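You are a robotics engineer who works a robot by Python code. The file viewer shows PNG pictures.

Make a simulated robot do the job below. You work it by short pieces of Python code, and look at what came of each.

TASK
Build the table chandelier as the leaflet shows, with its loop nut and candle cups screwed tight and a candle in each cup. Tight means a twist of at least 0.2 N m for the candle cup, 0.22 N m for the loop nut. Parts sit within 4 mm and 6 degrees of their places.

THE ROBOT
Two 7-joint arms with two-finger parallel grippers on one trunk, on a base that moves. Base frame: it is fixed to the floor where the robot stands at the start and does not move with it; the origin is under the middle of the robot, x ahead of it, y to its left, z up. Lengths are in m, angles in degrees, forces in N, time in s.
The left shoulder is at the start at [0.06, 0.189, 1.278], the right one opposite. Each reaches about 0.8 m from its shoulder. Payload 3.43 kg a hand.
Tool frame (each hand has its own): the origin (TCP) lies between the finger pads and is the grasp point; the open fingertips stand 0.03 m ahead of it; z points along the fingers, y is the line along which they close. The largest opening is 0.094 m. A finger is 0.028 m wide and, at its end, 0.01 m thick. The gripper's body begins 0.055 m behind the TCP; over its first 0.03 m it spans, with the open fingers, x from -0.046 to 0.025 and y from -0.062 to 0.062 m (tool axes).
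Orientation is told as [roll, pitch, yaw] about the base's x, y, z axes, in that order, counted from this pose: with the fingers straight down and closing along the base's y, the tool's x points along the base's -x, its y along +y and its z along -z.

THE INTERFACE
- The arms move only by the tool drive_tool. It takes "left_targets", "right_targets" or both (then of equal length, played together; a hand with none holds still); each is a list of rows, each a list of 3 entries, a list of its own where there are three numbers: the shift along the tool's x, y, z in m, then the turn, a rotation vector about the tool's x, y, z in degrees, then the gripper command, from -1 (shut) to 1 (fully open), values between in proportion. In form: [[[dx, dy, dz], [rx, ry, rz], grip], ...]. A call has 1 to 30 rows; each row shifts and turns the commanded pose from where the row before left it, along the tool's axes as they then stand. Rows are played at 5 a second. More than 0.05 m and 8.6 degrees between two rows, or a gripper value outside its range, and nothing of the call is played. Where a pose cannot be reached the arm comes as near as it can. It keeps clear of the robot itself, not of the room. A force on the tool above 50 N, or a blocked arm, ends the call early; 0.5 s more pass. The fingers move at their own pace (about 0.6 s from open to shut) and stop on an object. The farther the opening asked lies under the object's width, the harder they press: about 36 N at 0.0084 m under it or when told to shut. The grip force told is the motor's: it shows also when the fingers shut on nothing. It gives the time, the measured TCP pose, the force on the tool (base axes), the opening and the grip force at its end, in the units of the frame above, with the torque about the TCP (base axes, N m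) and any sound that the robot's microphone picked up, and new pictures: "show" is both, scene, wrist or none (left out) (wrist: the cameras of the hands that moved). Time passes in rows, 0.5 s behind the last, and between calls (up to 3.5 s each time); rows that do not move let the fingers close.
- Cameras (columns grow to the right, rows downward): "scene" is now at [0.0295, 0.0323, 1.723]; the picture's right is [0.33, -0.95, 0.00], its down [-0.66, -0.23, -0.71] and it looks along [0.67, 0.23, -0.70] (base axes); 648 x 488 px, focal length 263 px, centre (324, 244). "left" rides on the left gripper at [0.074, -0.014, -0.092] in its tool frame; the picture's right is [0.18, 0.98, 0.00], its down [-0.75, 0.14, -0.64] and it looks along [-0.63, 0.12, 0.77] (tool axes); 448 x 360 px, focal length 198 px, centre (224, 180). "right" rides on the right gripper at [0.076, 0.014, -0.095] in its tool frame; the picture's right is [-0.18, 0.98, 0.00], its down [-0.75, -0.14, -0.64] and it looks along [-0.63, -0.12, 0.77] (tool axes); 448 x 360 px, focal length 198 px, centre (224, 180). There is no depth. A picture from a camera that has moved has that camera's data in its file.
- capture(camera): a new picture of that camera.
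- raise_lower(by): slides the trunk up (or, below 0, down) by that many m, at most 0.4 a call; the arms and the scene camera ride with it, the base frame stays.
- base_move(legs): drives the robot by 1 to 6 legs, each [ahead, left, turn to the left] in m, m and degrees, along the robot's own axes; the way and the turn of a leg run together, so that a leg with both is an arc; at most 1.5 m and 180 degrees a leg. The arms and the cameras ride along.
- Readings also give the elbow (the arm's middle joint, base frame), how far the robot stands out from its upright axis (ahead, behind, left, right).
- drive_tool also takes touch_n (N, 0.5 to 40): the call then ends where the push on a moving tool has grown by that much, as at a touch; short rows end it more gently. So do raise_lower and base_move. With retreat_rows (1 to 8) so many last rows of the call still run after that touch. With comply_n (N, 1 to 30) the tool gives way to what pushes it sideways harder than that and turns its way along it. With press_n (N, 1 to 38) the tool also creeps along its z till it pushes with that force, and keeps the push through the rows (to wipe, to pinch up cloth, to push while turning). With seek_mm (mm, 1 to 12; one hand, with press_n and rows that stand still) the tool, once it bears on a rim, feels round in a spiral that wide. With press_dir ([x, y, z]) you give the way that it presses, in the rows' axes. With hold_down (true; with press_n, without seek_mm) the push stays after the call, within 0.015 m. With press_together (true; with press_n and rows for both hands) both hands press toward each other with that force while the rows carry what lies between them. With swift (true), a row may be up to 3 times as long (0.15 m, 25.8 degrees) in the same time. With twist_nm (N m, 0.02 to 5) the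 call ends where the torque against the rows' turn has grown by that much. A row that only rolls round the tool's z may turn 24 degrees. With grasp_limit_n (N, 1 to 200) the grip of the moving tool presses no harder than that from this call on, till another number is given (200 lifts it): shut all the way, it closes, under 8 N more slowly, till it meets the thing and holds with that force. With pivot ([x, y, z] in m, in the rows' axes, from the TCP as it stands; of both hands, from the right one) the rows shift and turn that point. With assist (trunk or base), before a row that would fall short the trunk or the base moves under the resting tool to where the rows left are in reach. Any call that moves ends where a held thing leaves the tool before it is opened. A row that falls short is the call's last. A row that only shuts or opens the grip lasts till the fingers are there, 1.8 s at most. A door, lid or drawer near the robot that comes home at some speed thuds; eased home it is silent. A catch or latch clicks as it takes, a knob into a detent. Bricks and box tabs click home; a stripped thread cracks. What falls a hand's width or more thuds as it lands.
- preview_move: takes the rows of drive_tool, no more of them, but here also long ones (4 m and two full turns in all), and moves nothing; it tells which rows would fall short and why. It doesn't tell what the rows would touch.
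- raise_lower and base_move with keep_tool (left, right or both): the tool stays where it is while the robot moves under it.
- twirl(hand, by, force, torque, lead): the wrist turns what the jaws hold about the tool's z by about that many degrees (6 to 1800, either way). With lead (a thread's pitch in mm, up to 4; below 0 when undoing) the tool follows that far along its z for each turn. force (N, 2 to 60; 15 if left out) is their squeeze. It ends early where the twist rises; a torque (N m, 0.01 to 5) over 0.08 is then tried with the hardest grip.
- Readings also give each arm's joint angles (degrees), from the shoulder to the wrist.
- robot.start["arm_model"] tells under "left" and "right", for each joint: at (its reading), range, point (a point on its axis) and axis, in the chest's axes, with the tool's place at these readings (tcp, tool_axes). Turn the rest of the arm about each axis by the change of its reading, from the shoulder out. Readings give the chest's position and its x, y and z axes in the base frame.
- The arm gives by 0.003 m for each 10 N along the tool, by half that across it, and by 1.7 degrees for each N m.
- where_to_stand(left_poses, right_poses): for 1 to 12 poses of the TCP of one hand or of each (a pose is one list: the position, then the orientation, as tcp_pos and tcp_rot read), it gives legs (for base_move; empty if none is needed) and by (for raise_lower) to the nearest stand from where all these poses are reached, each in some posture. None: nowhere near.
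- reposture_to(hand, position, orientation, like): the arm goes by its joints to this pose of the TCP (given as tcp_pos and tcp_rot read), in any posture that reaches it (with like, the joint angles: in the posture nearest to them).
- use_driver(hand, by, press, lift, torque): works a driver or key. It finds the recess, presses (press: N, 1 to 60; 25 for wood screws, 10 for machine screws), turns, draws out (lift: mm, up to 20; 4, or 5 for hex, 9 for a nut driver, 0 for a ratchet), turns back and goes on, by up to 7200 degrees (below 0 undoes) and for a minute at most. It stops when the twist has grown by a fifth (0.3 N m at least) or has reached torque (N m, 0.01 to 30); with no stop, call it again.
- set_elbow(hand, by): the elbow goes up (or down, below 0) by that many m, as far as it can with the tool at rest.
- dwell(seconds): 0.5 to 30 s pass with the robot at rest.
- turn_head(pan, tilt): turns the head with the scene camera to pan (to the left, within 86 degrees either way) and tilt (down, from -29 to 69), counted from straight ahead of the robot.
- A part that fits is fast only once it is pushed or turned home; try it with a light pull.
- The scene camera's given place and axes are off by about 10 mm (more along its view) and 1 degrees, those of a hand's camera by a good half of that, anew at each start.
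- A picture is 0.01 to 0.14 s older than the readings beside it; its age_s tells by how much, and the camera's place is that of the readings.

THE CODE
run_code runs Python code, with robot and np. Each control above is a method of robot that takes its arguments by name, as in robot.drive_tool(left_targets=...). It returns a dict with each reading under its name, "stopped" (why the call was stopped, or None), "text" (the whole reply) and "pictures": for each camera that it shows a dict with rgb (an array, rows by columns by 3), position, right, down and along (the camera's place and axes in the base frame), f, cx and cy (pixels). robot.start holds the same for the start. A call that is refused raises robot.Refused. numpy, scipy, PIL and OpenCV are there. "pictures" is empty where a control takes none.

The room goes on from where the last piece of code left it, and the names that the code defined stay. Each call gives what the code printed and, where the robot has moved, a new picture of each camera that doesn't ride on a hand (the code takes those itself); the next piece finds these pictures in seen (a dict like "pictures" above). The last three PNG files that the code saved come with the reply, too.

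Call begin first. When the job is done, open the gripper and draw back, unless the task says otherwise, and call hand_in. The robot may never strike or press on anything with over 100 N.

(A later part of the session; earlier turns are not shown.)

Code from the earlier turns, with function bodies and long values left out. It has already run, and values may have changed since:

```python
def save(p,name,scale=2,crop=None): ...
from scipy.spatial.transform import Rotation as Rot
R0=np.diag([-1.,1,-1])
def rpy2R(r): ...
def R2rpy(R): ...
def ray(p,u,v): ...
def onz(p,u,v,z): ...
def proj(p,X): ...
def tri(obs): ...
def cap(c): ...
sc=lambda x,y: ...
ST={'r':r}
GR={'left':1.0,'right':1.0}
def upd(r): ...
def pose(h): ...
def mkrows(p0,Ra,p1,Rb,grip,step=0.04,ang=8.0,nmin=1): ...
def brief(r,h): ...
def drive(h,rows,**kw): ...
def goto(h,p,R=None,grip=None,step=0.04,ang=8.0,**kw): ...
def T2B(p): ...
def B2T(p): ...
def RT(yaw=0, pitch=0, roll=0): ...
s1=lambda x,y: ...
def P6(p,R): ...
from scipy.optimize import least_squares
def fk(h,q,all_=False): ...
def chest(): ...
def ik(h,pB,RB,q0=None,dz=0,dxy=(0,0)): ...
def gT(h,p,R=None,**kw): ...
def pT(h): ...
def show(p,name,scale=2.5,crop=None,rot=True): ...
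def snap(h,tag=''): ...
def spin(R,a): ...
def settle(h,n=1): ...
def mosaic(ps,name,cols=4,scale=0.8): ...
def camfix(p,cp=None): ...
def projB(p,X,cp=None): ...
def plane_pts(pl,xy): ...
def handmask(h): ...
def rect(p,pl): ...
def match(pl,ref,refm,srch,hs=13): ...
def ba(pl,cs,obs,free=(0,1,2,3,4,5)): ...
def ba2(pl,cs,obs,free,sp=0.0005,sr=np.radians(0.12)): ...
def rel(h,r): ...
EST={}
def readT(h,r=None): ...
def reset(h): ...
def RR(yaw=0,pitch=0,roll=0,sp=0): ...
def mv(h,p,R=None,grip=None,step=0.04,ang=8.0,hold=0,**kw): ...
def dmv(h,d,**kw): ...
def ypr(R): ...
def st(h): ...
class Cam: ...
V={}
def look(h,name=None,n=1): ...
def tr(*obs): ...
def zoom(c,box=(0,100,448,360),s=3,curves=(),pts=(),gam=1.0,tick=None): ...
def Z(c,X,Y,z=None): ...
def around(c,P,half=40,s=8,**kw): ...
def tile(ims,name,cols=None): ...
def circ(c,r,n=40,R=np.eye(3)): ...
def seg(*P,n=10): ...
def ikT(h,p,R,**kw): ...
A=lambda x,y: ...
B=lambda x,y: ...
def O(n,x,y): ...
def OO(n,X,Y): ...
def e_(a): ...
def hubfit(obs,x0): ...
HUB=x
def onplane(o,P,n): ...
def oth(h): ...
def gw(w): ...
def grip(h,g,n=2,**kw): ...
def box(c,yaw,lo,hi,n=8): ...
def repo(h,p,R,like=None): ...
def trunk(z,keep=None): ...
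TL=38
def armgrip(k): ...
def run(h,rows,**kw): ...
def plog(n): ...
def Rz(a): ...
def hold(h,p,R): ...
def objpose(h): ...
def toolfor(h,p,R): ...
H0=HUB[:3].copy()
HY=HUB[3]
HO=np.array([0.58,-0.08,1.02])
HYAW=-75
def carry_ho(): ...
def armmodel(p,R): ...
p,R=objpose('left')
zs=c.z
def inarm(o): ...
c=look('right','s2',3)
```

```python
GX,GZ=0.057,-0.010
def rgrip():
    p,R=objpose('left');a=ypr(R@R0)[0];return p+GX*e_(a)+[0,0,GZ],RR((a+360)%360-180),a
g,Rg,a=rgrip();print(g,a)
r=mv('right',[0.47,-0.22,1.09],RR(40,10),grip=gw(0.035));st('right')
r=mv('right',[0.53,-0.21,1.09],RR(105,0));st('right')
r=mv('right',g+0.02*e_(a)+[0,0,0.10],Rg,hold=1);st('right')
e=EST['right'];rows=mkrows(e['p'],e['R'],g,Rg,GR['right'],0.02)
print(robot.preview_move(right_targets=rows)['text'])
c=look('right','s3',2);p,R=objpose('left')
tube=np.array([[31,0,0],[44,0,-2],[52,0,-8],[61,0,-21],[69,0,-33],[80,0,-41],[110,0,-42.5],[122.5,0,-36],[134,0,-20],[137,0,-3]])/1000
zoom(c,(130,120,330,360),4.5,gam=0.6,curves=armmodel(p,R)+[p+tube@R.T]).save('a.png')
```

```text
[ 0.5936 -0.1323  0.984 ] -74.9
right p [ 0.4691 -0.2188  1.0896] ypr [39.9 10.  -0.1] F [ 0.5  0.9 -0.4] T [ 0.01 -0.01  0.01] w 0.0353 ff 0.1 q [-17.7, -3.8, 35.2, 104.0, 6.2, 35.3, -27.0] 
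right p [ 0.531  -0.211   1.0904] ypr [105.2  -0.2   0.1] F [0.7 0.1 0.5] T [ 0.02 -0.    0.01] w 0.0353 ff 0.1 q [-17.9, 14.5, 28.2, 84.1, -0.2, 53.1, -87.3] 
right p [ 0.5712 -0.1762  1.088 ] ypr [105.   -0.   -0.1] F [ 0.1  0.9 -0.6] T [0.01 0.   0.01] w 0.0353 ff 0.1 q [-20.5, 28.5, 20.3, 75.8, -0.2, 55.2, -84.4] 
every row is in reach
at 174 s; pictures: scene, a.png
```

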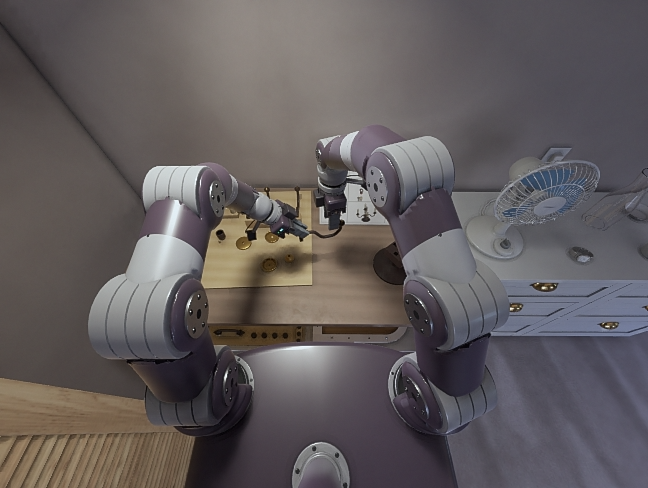

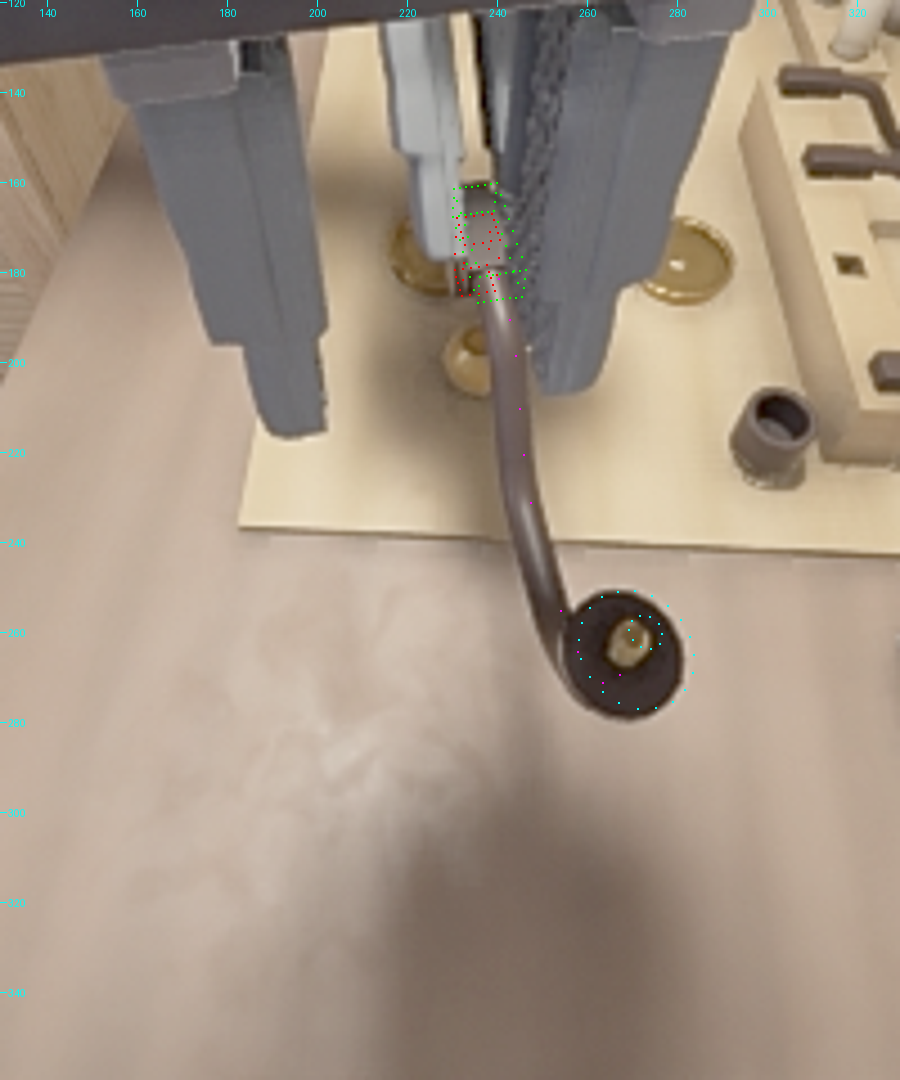

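```python
print(ST['r']['chest position']);st('left')
_mv0=mv
def mv(h,p,R=None,**kw):
    r=_mv0(h,p,R,**kw);d=np.linalg.norm(EST[h]['p']-np.array(p))
    if d>0.004 and not r['stopped'] and 'press_n' not in kw:print('SHORT',h,(EST[h]['p']-np.array(p)).round(4))
    return r
r=trunk(1.26,'both');print(r['stopped'],r['chest position']);st('left');st('right')
r=mv('left',HO,RR(HYAW,TL),hold=1);st('left')
g,Rg,a=rgrip();print(g,a)
r=mv('right',g+0.01*e_(a)+[0,0,0.06],Rg,step=0.02,hold=1);st('right')
g,Rg,a=rgrip()
r=mv('right',g,Rg,step=0.01,touch_n=4,hold=1);st('right');st('left');print(g)
c=look('right','s3',2);p,R=objpose('left')
zoom(c,(130,120,330,300),5,gam=0.6,curves=armmodel(p,R)+[p+tube@R.T]).save('a.png')
```

```text
[0.1531, -0.0717, 1.2016]
left p [ 0.5793 -0.0794  1.021 ] ypr [-74.9  38.   -0. ] F [-0.2 -0.3 -1.4] T [0.11 0.05 0.01] w 0.0133 ff 35.8 q [0.3, 19.1, 50.0, 73.2, 59.1, 43.9, -121.8] 
None [0.153, -0.0728, 1.2597]
left p [ 0.5789 -0.0793  1.0198] ypr [-75.   37.9   0. ] F [-0.3 -1.  -3.1] T [0.11 0.05 0.  ] w 0.0133 ff 36.4 q [0.3, 26.7, 52.9, 68.6, 64.9, 41.1, -129.6] 
right p [ 0.5717 -0.1771  1.089 ] ypr [105.   -0.   -0.1] F [-0.2  0.5  1. ] T [-0.04  0.01  0.02] w 0.0353 ff 0.1 q [-20.4, 34.2, 20.6, 78.3, -0.2, 46.7, -84.4] 
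left p [ 0.5791 -0.0805  1.0201] ypr [-74.9  38.3  -0.3] F [-0.3 -0.8 -2.3] T [0.13 0.04 0.01] w 0.0133 ff 36.4 q [0.3, 26.9, 52.8, 68.5, 64.9, 41.4, -129.5] 
[ 0.5932 -0.1333  0.9829] -75.1
right p [ 0.5954 -0.1416  1.043 ] ypr [105.  -0.   0.] F [ 0.6  0.3 -0.3] T [-0.02  0.06 -0.03] w 0.0353 ff 0.1 q [-23.3, 45.9, 18.5, 68.0, -0.2, 47.4, -81.5] 
right p [ 0.5933 -0.1329  0.9831] ypr [105.  -0.   0.] F [ 0.4 -1.5  0.4] T [-0.   -0.02 -0.04] w 0.0353 ff 0.1 q [-24.3, 53.3, 20.1, 64.4, -0.2, 42.1, -80.6] 
left p [ 0.5791 -0.0802  1.0201] ypr [-74.9  38.3  -0.2] F [-0.3  0.8 -2.4] T [ 0.15  0.04 -0.01] w 0.0133 ff 36.5 q [0.3, 26.8, 52.8, 68.6, 65.0, 41.4, -129.5] 
[ 0.5932 -0.1332  0.9829]
at 180 s; pictures: scene, a.png
```

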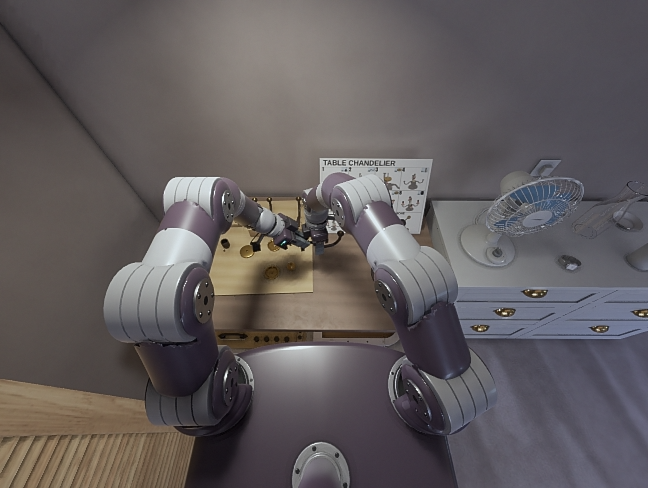

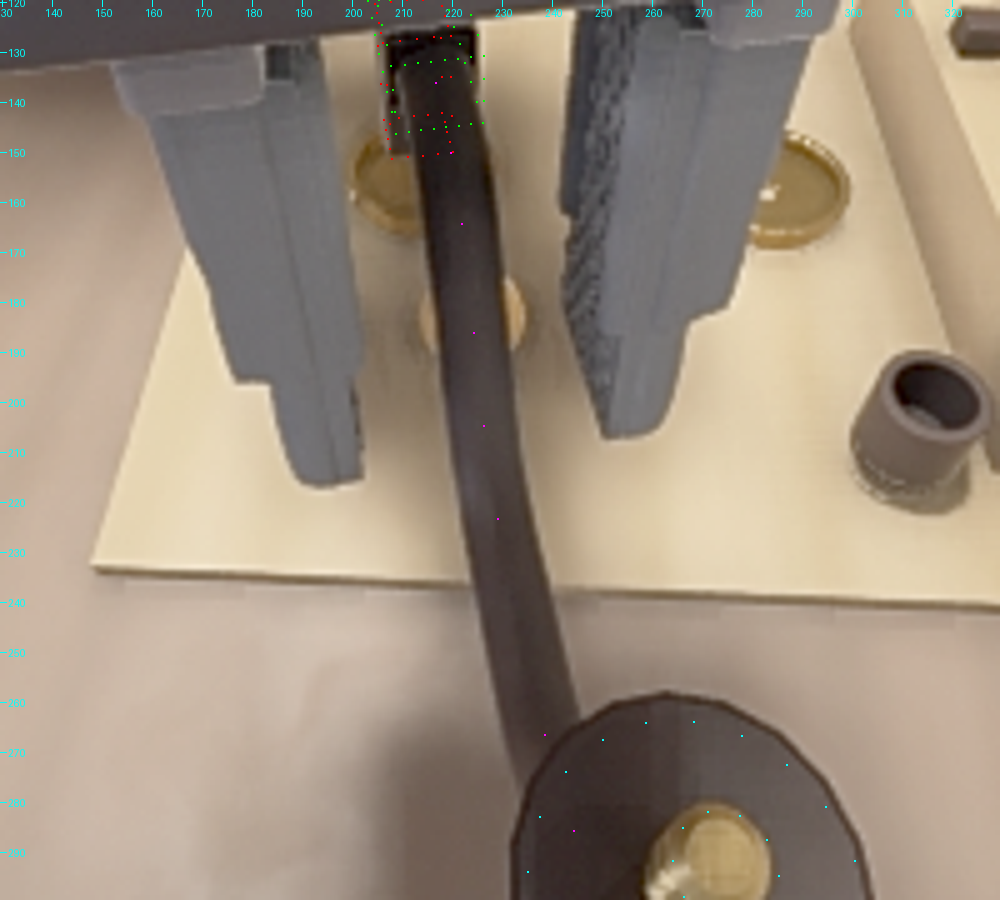

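```python
r=grip('right',gw(0.016));r=grip('right',-1,3);st('right');st('left')
assert 0.005<r['right_grip_width']<0.012 and r['right_finger_force']>30
c0=look('right','hb',2)
hold('right',*objpose('left'))
r=grip('left',gw(0.035),3);st('right');st('left')
e=EST['left'];r=mv('left',e['p']-0.05*e['R'][:,2],step=0.015,hold=1);st('right');st('left')
c=look('right','ha',2);p,R=objpose('right')
cl=look('left','hl',2)
tile([zoom(c0,(170,120,320,360),3,gam=0.6,curves=armmodel(p,R)),zoom(c,(170,120,320,360),3,gam=0.6,curves=armmodel(p,R)),around(cl,p,45,8,gam=0.6,curves=armmodel(p,R))],'a.png')
```

```text
right p [ 0.5936 -0.133   0.9828] ypr [105.    0.3   0. ] F [-1.6 -0.   1.1] T [ 0.01 -0.05  0.05] w 0.0146 ff 35.7 q [-24.1, 53.2, 20.1, 64.5, 0.4, 42.0, -81.3] 
left p [ 0.5791 -0.08    1.0201] ypr [-74.9  38.2  -0.1] F [ 1.8  0.2 -1.5] T [0.17 0.01 0.03] w 0.0133 ff 36.1 q [0.3, 26.7, 52.9, 68.6, 65.0, 41.3, -129.6] 
Traceback (most recent call last):
  File "code37", line 3, in <module>
    assert 0.005<r['right_grip_width']<0.012 and r['right_finger_force']>30
           ^^^^^^^^^^^^^^^^^^^^^^^^^^^^^^^^^^^^^^^^^^^^^^^^^^^^^^^^^^^^^^^^
AssertionError
at 182 s; pictures: scene
```

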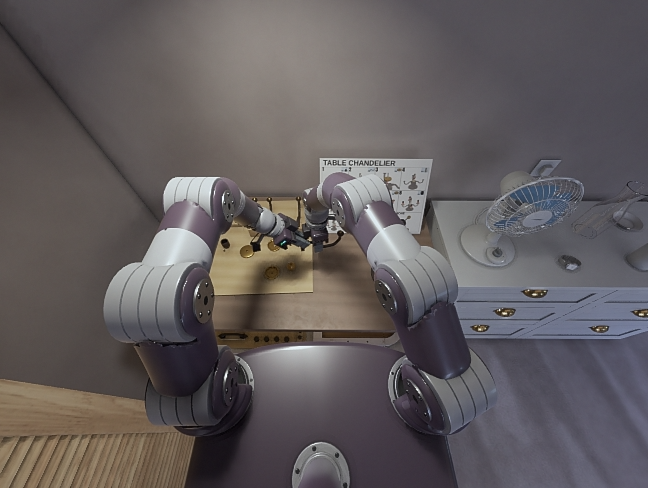

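```python
c0=look('right','hb',3);cl=look('left','hl',3);p,R=objpose('left')
tile([zoom(c0,(170,110,280,240),7,gam=0.55),zoom(cl,(170,140,280,270),7,gam=0.55)],'a.png')
c=V['s3'];P=p+R@np.array([0.061,0,-0.021]);print('tube dia',(516-441)/5/198*((P-c.o)@c.C[:,2]))
```

```text
tube dia 0.010665621232179009
at 182 s; pictures: a.png
```

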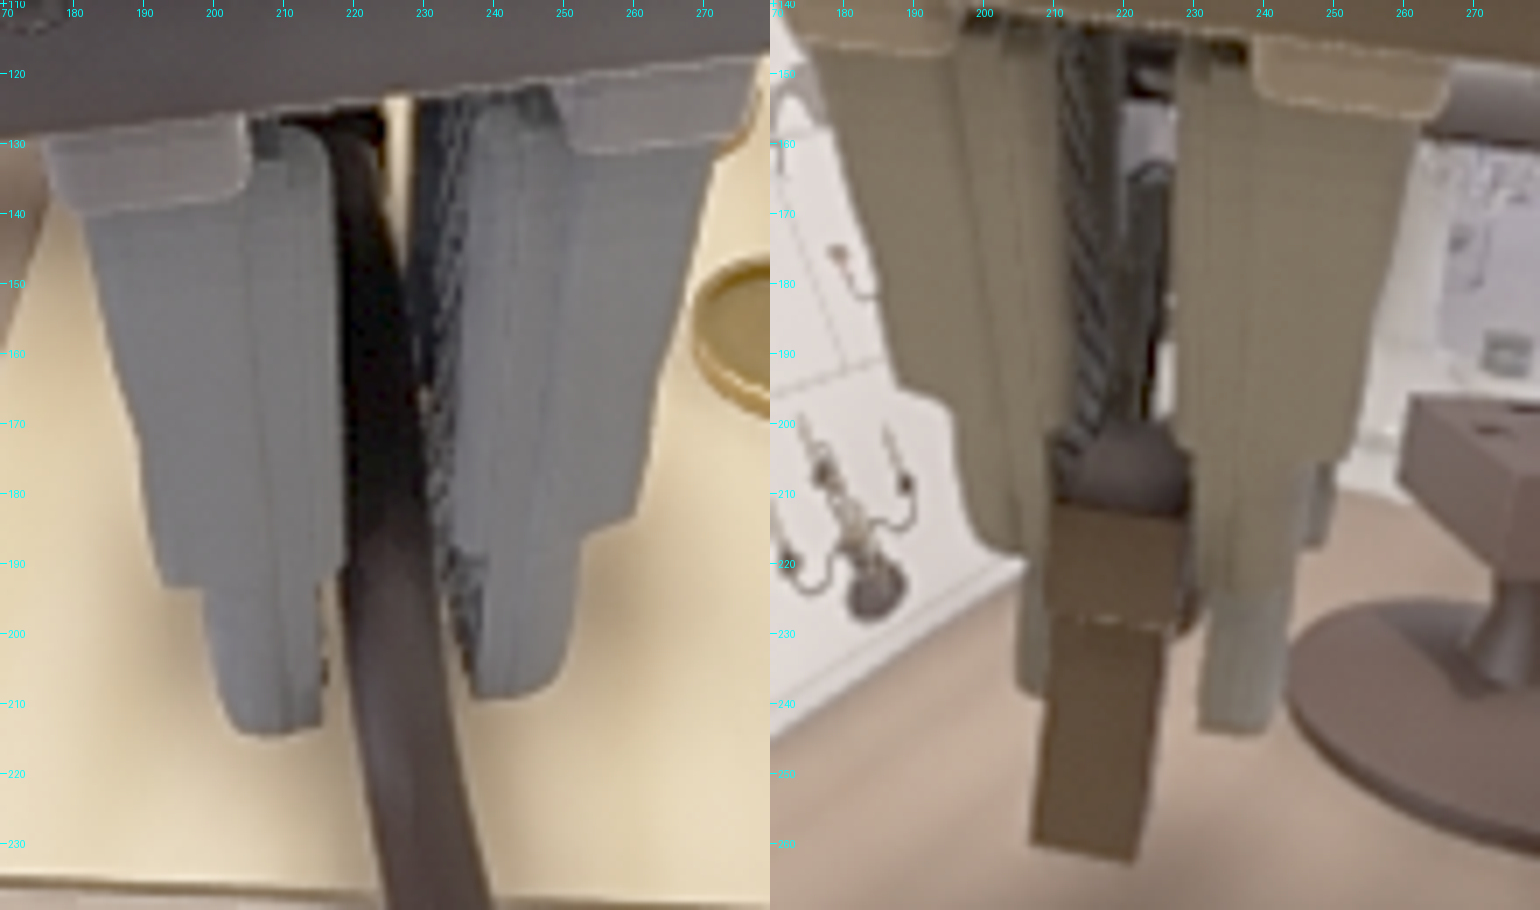

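```python
hold('right',*objpose('left'))
r=grip('left',gw(0.035),3);st('right');st('left')
e=EST['left'];r=mv('left',e['p']-0.05*e['R'][:,2],step=0.015,hold=1);st('right');st('left')
c=look('right','ha',2);p,R=objpose('right')
cl=look('left','hl',2)
tile([zoom(c0,(170,120,320,360),3,gam=0.6,curves=armmodel(p,R)),zoom(c,(170,120,320,360),3,gam=0.6,curves=armmodel(p,R)),around(cl,p,40,9,gam=0.6,curves=armmodel(p,R))],'a.png')
```

```text
right p [ 0.5937 -0.133   0.9827] ypr [105.    0.3   0. ] F [-0.4 -1.1  0.5] T [0.05 0.01 0.02] w 0.0146 ff 35.9 q [-24.0, 53.4, 20.1, 64.3, 0.5, 42.0, -81.3] 
left p [ 0.5796 -0.0797  1.0203] ypr [-74.8  38.2  -0.2] F [0. 0. 0.] T [ 0.01 -0.01 -0.03] w 0.0356 ff 0.0 q [0.3, 26.9, 52.8, 68.5, 65.0, 41.4, -129.4] 
right p [ 0.5938 -0.133   0.9826] ypr [105.    0.3   0. ] F [ 0.3 -0.2  0.7] T [ 0.01  0.   -0.01] w 0.0146 ff 36.5 q [-24.0, 53.4, 20.0, 64.3, 0.5, 42.0, -81.3] 
left p [ 0.5721 -0.0494  1.0605] ypr [-74.8  38.2  -0.2] F [ 0.6 -0.3  0.7] T [ 0.02  0.02 -0.01] w 0.0356 ff 0.1 q [4.6, 20.3, 51.2, 73.5, 59.6, 45.0, -127.0]
at 185 s; pictures: scene
```

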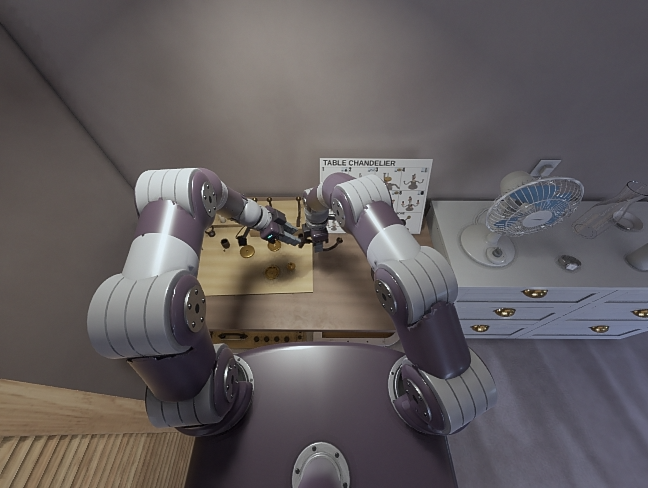

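View /workdir/runs/start0/a.png

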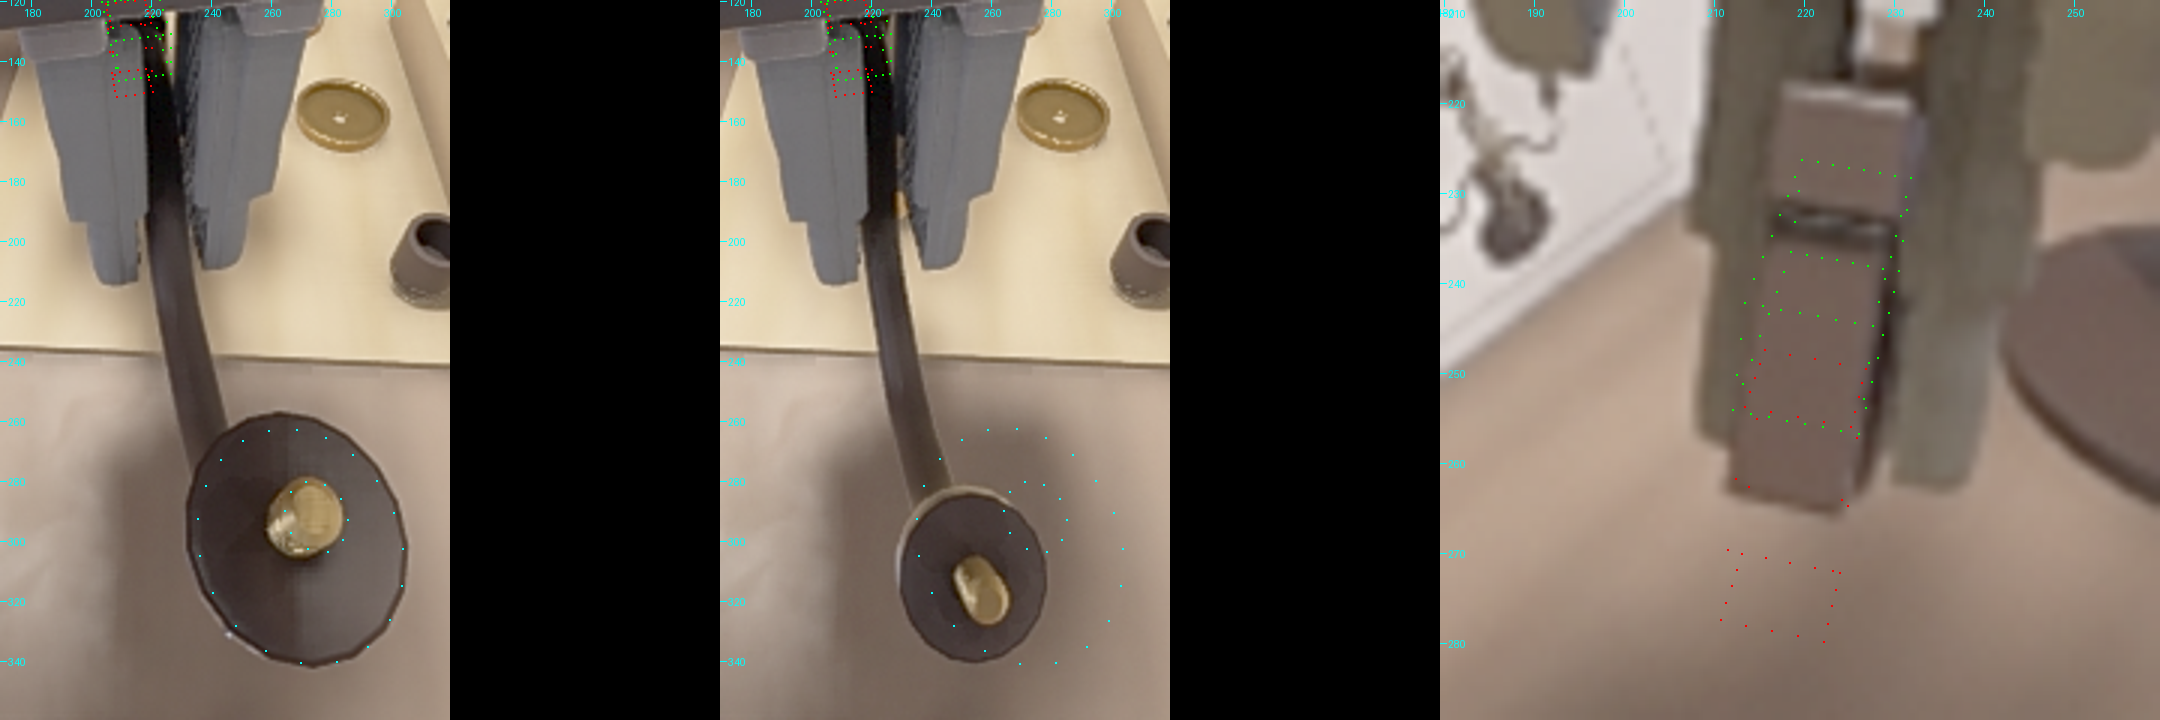

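```python
r=upd(robot.dwell(seconds=2));print(r['text'])
```

```text
clock: 186.6
left_tcp_pos: [0.4929, 0.2959, 1.0617]
left_tcp_rot: [-0.2, -38.2, -38.8]
left_contact_force: [-0.4, -0.3, 0.0]
left_mean force: [-0.06, -0.05, 0.02]
left_ft_torque: [-0.06, 0.0, -0.02]
left_grip_width: 0.0356
left_finger_force: 0.0
left_joint angles: [4.5, 20.2, 51.3, 73.5, 59.7, 44.9, -127.0]
left_elbow: [0.2526, 0.2541, 1.4249]
right_tcp_pos: [0.5594, 0.2421, 0.9813]
right_tcp_rot: [0.0, -0.4, 141.0]
right_contact_force: [0.7, -0.5, 0.2]
right_mean force: [-0.02, -0.16, -0.06]
right_ft_torque: [0.01, 0.02, -0.01]
right_grip_width: 0.0146
right_finger_force: 36.4
right_joint angles: [-24.0, 53.4, 20.0, 64.3, 0.5, 42.0, -81.3]
right_elbow: [0.4557, 0.0592, 1.3665]
trunk travel left (down, up): [-0.832, 0.158]
robot x, y, heading: [0.1504, -0.0742, 36.0]
stands out: [0.569, 0.256, 0.282, 0.275]
chest position: [0.1529, -0.0725, 1.2595]
chest axes: [[0.8094, 0.5873, -0.0024], [-0.5873, 0.8094, -0.0007], [0.0015, 0.0019, 1.0]]
head pan, tilt: [0.1, 55.0]
at 187 s; pictures: scene
```

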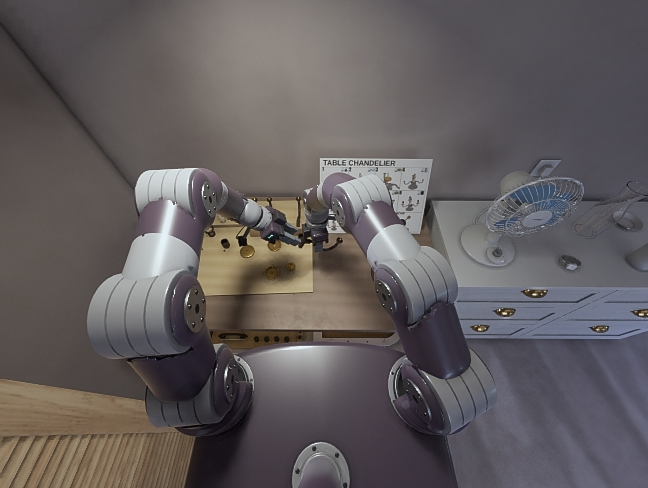

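```python
c=look('right','ha2',2);cl=look('left','hl2',2)
tile([zoom(V['ha'],(170,110,320,360),3.5,gam=0.6),zoom(c,(170,110,320,360),3.5,gam=0.6),zoom(cl,(150,130,300,330),3.5,gam=0.6)],'a.png')
S=cap('scene');save(S,'b.png',7,(260,190,380,290))
```

```text
at 187 s; pictures: a.png, b.png
```

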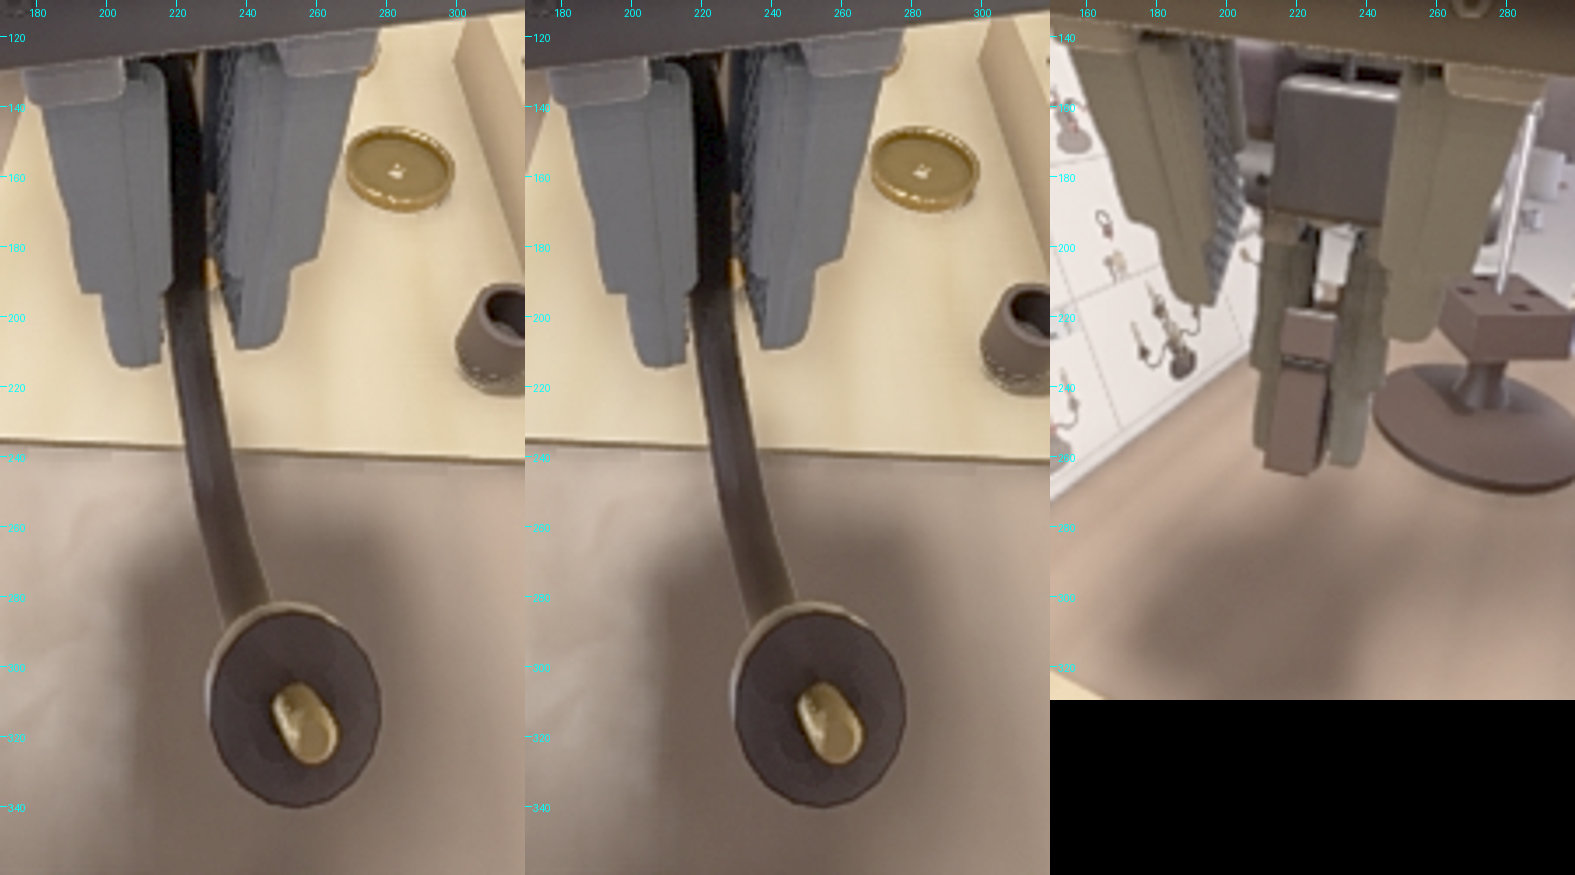

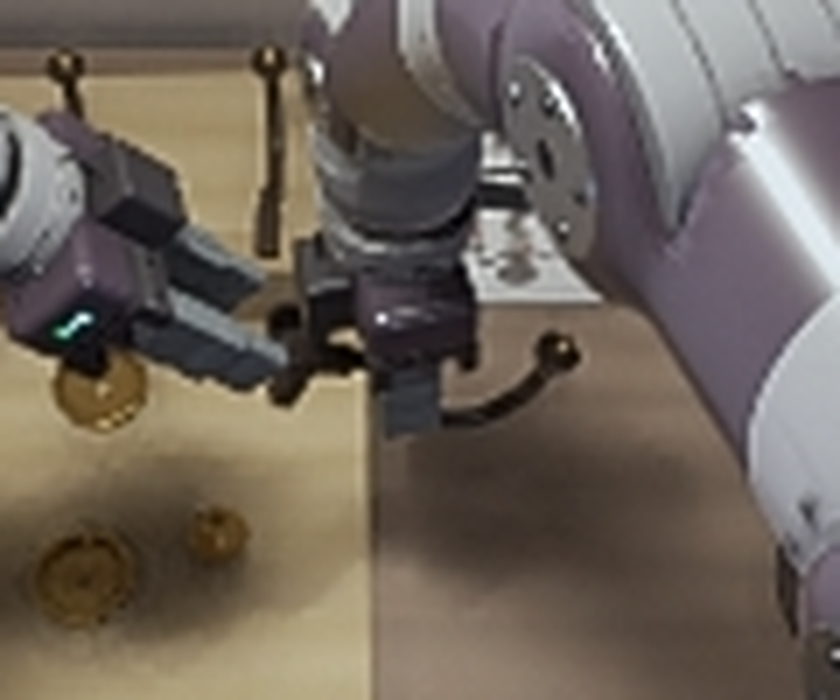

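```python
p0,Ra0=objpose('right')
cR,cL=V['ha2'],V['hl2']
# features: (camera, pixel, point in arm frame)
zr=(170,110,3.5);zl=(180,209,9)
print(V['hl'].z, cL.z)
x,y=V['hl'].proj(p0);zl=(int(round(x-40)),int(round(y-40)),9)
F=[(Z(cR,839-525,737,zr),[0.137,0,0.0255]),(Z(cR,822-525,709,zr),[0.137,0,0.016]),
   (Z(V['hl'],1723-1440,490,zl),[0.001,0.0055,-0.033]),(Z(V['hl'],1840-1440,514,zl),[0.001,-0.0055,-0.033]),
   (Z(V['hl'],1783-1440,87,zl),[0,0.0065,0.006]),(Z(V['hl'],1912-1440,103,zl),[0,-0.0065,0.006])]
def posefit(F,p0,R0_,w=None):
    def f(x):
        R=R0_@Rot.from_rotvec(x[3:]).as_matrix();p=p0+R0_@x[:3]
        res=np.concatenate([o[0].proj(p+R@np.array(P))-o[1:] for o,P in F])
        return np.r_[res,x*(np.array([10,300,10,5,0.5,5]) if w is None else w)]
    s=least_squares(f,np.zeros(6),x_scale=[.001]*3+[.01]*3);x=s.x
    return p0+R0_@x[:3],R0_@Rot.from_rotvec(x[3:]).as_matrix(),x,s.fun[:-6]
p1,Ra1,x,res=posefit(F,p0,Ra0);print(x[:3]*1000,np.degrees(x[3:]),res.round(1))
M=(Ra0.T@Ra1)[np.ix_([0,2],[0,2])];print('pivot',np.linalg.solve(np.eye(2)-M,x[[0,2]]))
tile([zoom(cR,(170,110,320,360),3.5,gam=0.6,curves=armmodel(p1,Ra1)+[p1+tube@Ra1.T]),around(cL,p1,45,9,gam=0.6,curves=armmodel(p1,Ra1))],'a.png')
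```

```text
(180, 209, 9) (150, 130, 3.5)
[ 5.207  -0.3767 20.7005] [ 0.1241 23.8493 -0.0845] [ 0.1  0.  -0.1 -0.1  0.4 -0.1 -0.3 -0.3  0.1 -0.1 -0.2  0.5]
pivot [ 0.0516 -0.002 ]
at 187 s; pictures: a.png
```

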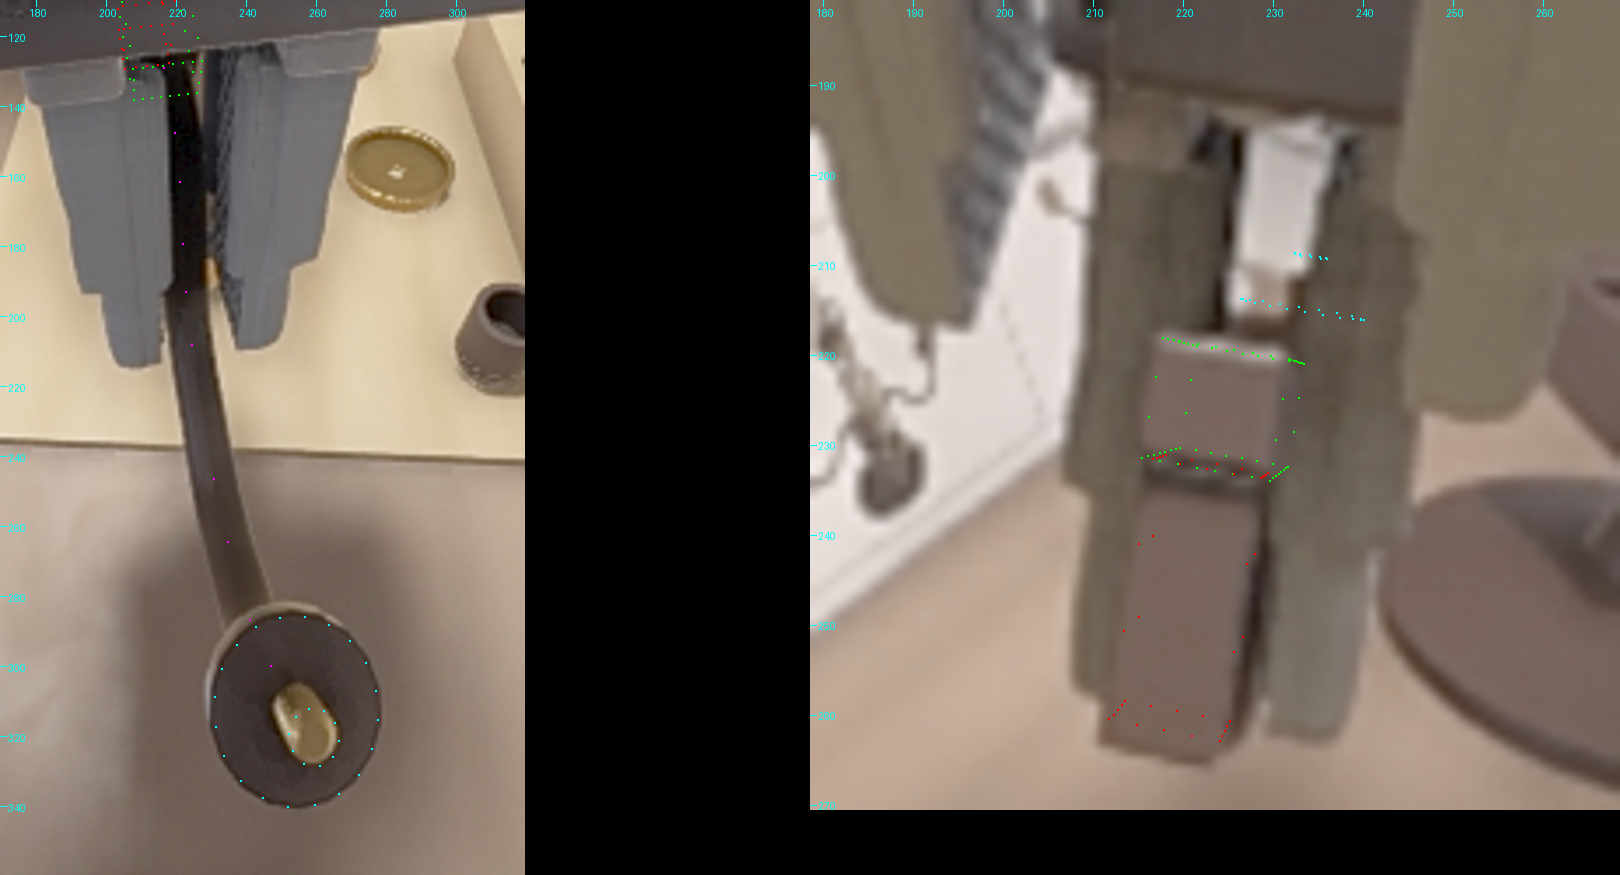

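```python
hold('right',p1,Ra1)
r=dmv('right',[0,0,0.01],step=0.003,hold=4);st('right');print(r.get('right_mean force'))
c=look('right','ha3',2);cl=look('left','hl3',2);p,R=objpose('right')
tile([zoom(c,(170,110,320,360),3.5,gam=0.6,curves=armmodel(p,R)+[p+tube@R.T]),around(cl,p,45,9,gam=0.6,curves=armmodel(p,R))],'a.png')
```

```text
right p [ 0.594  -0.1335  0.9923] ypr [105.    0.4  -0. ] F [ 0.1  0.9 -2.6] T [0.   0.   0.01] w 0.0146 ff 36.0 q [-24.0, 52.2, 19.8, 64.9, 0.5, 42.9, -81.4] 
[0.18, -0.08, -2.0]
at 188 s; pictures: scene, a.png
```

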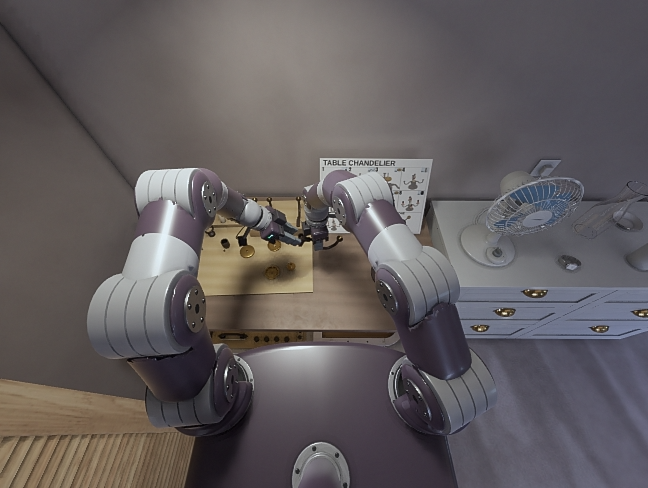

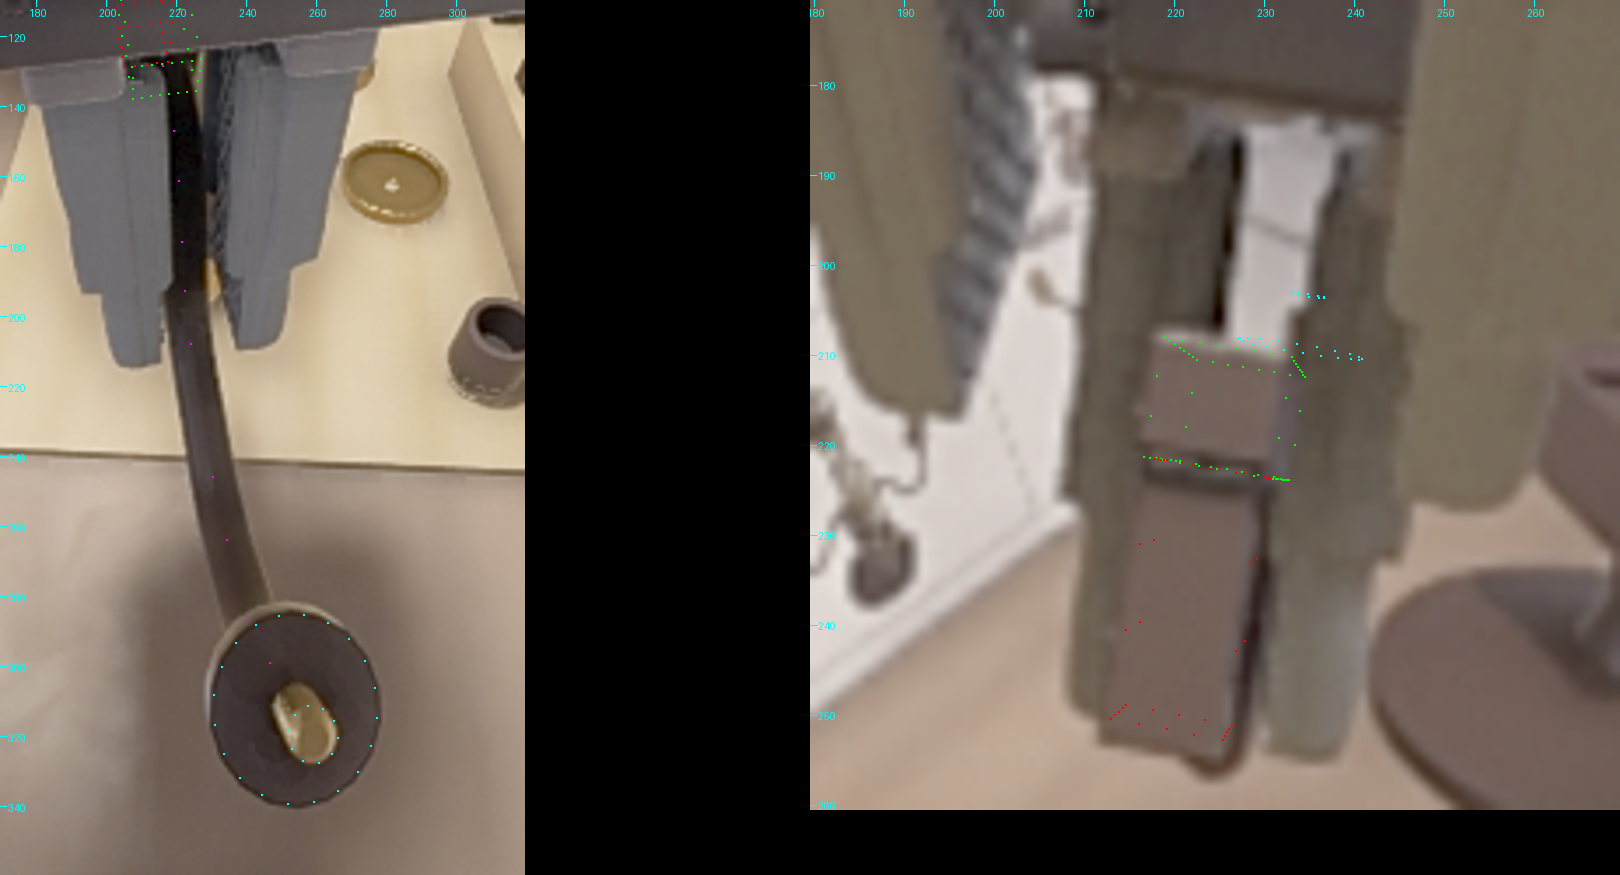

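```python
r=grip('left',-1,3);st('left');c1=look('left','lc',3)
r=grip('left',gw(0.010),3);st('left');c2=look('left','lc2',3)
def fingers(c,w):
    out=[]
    for s in(-1,1):
        P=np.array([[0.014,s*w/2,z] for z in np.arange(-0.04,0.0301,0.005)]);out.append(c.tcp+P@c.R.T)
    return out
tile([zoom(c1,(180,130,270,240),8,gam=0.55,curves=fingers(c1,0.0)),zoom(c2,(180,130,270,240),8,gam=0.55,curves=fingers(c2,r['left_grip_width']))],'a.png')
r=grip('left',gw(0.035),2)
```

```text
left p [ 0.5722 -0.05    1.061 ] ypr [-74.8  38.2  -0.3] F [ 0.5 -0.6  0.2] T [-0.04  0.   -0.02] w 0.0002 ff 24.7 q [4.5, 20.3, 51.3, 73.5, 59.7, 44.9, -126.9] 
left p [ 0.5722 -0.0498  1.0612] ypr [-74.6  38.2  -0.4] F [0.1 0.2 0.5] T [ 0.02  0.02 -0.01] w 0.0103 ff 0.2 q [4.6, 20.4, 51.2, 73.4, 59.5, 45.1, -126.8]
at 191 s; pictures: scene, a.png
```

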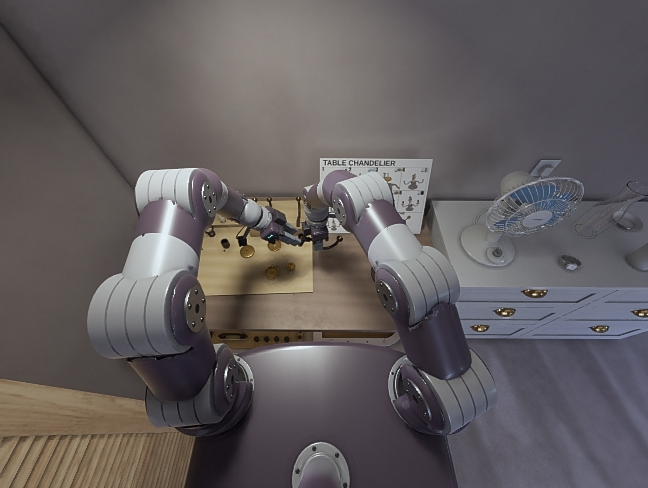

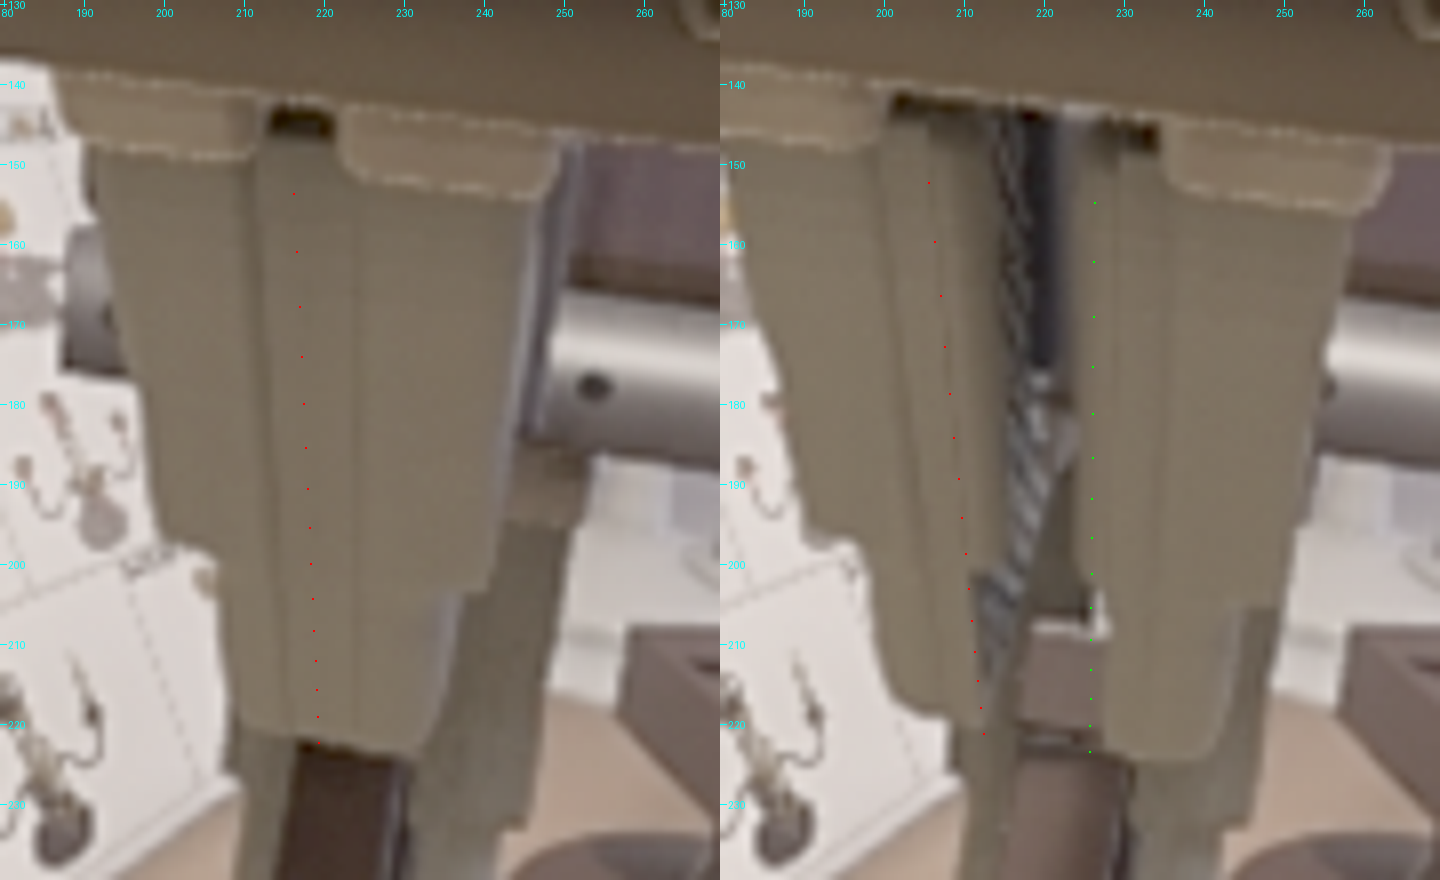

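```python
def Ry(a): return Rot.from_euler('y',a,degrees=True).as_matrix()
def rel_tool(p,R,xz,tilt,flip=False):
    # tool pose from arm pose; tilt>0: wrist leans inward; flip: camera outward
    Rt=R@Ry(-tilt)@R0
    if flip:Rt=spin(Rt,180)
    return p+R@np.array([xz[0],0,xz[1]]),Rt
p,R=objpose('right')
g,Rg=rel_tool(p,R,(-0.007,0.0087),69);print(g,ypr(Rg),ikT('left',g,Rg))
r=mv('left',g-0.035*Rg[:,2],Rg,step=0.015,ang=4,hold=1);st('left')
r=mv('left',g,Rg,step=0.006,touch_n=3,hold=1);st('left');st('right')
cl=look('left','hl3',2);p,R=objpose('right')
around(cl,p,45,9,gam=0.6,curves=armmodel(p,R)).save('a.png')
```

```text
[ 0.5798 -0.0807  1.0341] [-75.   45.   -0.1] (array([   3.,   26.,   55.,   67.,   71.,   47., -136.]), 0.0)
left p [ 0.5737 -0.057   1.0585] ypr [-75.5  44.7   0.1] F [-0.2 -0.1  0. ] T [-0.   -0.02  0.  ] w 0.0351 ff 0.2 q [5.9, 21.4, 54.2, 71.1, 66.8, 49.1, -134.6] 
left p [ 0.5799 -0.0813  1.0336] ypr [-74.8  45.2   0. ] F [-0.2  0.5  0. ] T [-0.01  0.02  0.  ] w 0.0351 ff 0.1 q [2.7, 25.7, 55.5, 67.4, 71.2, 47.0, -136.1] 
right p [ 0.5946 -0.1336  0.9924] ypr [105.    0.4  -0. ] F [ 0.1 -0.8 -2.6] T [0.02 0.02 0.01] w 0.0146 ff 36.1 q [-24.0, 52.1, 19.8, 64.9, 0.5, 42.9, -81.4]
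at 194 s; pictures: scene, a.png
```

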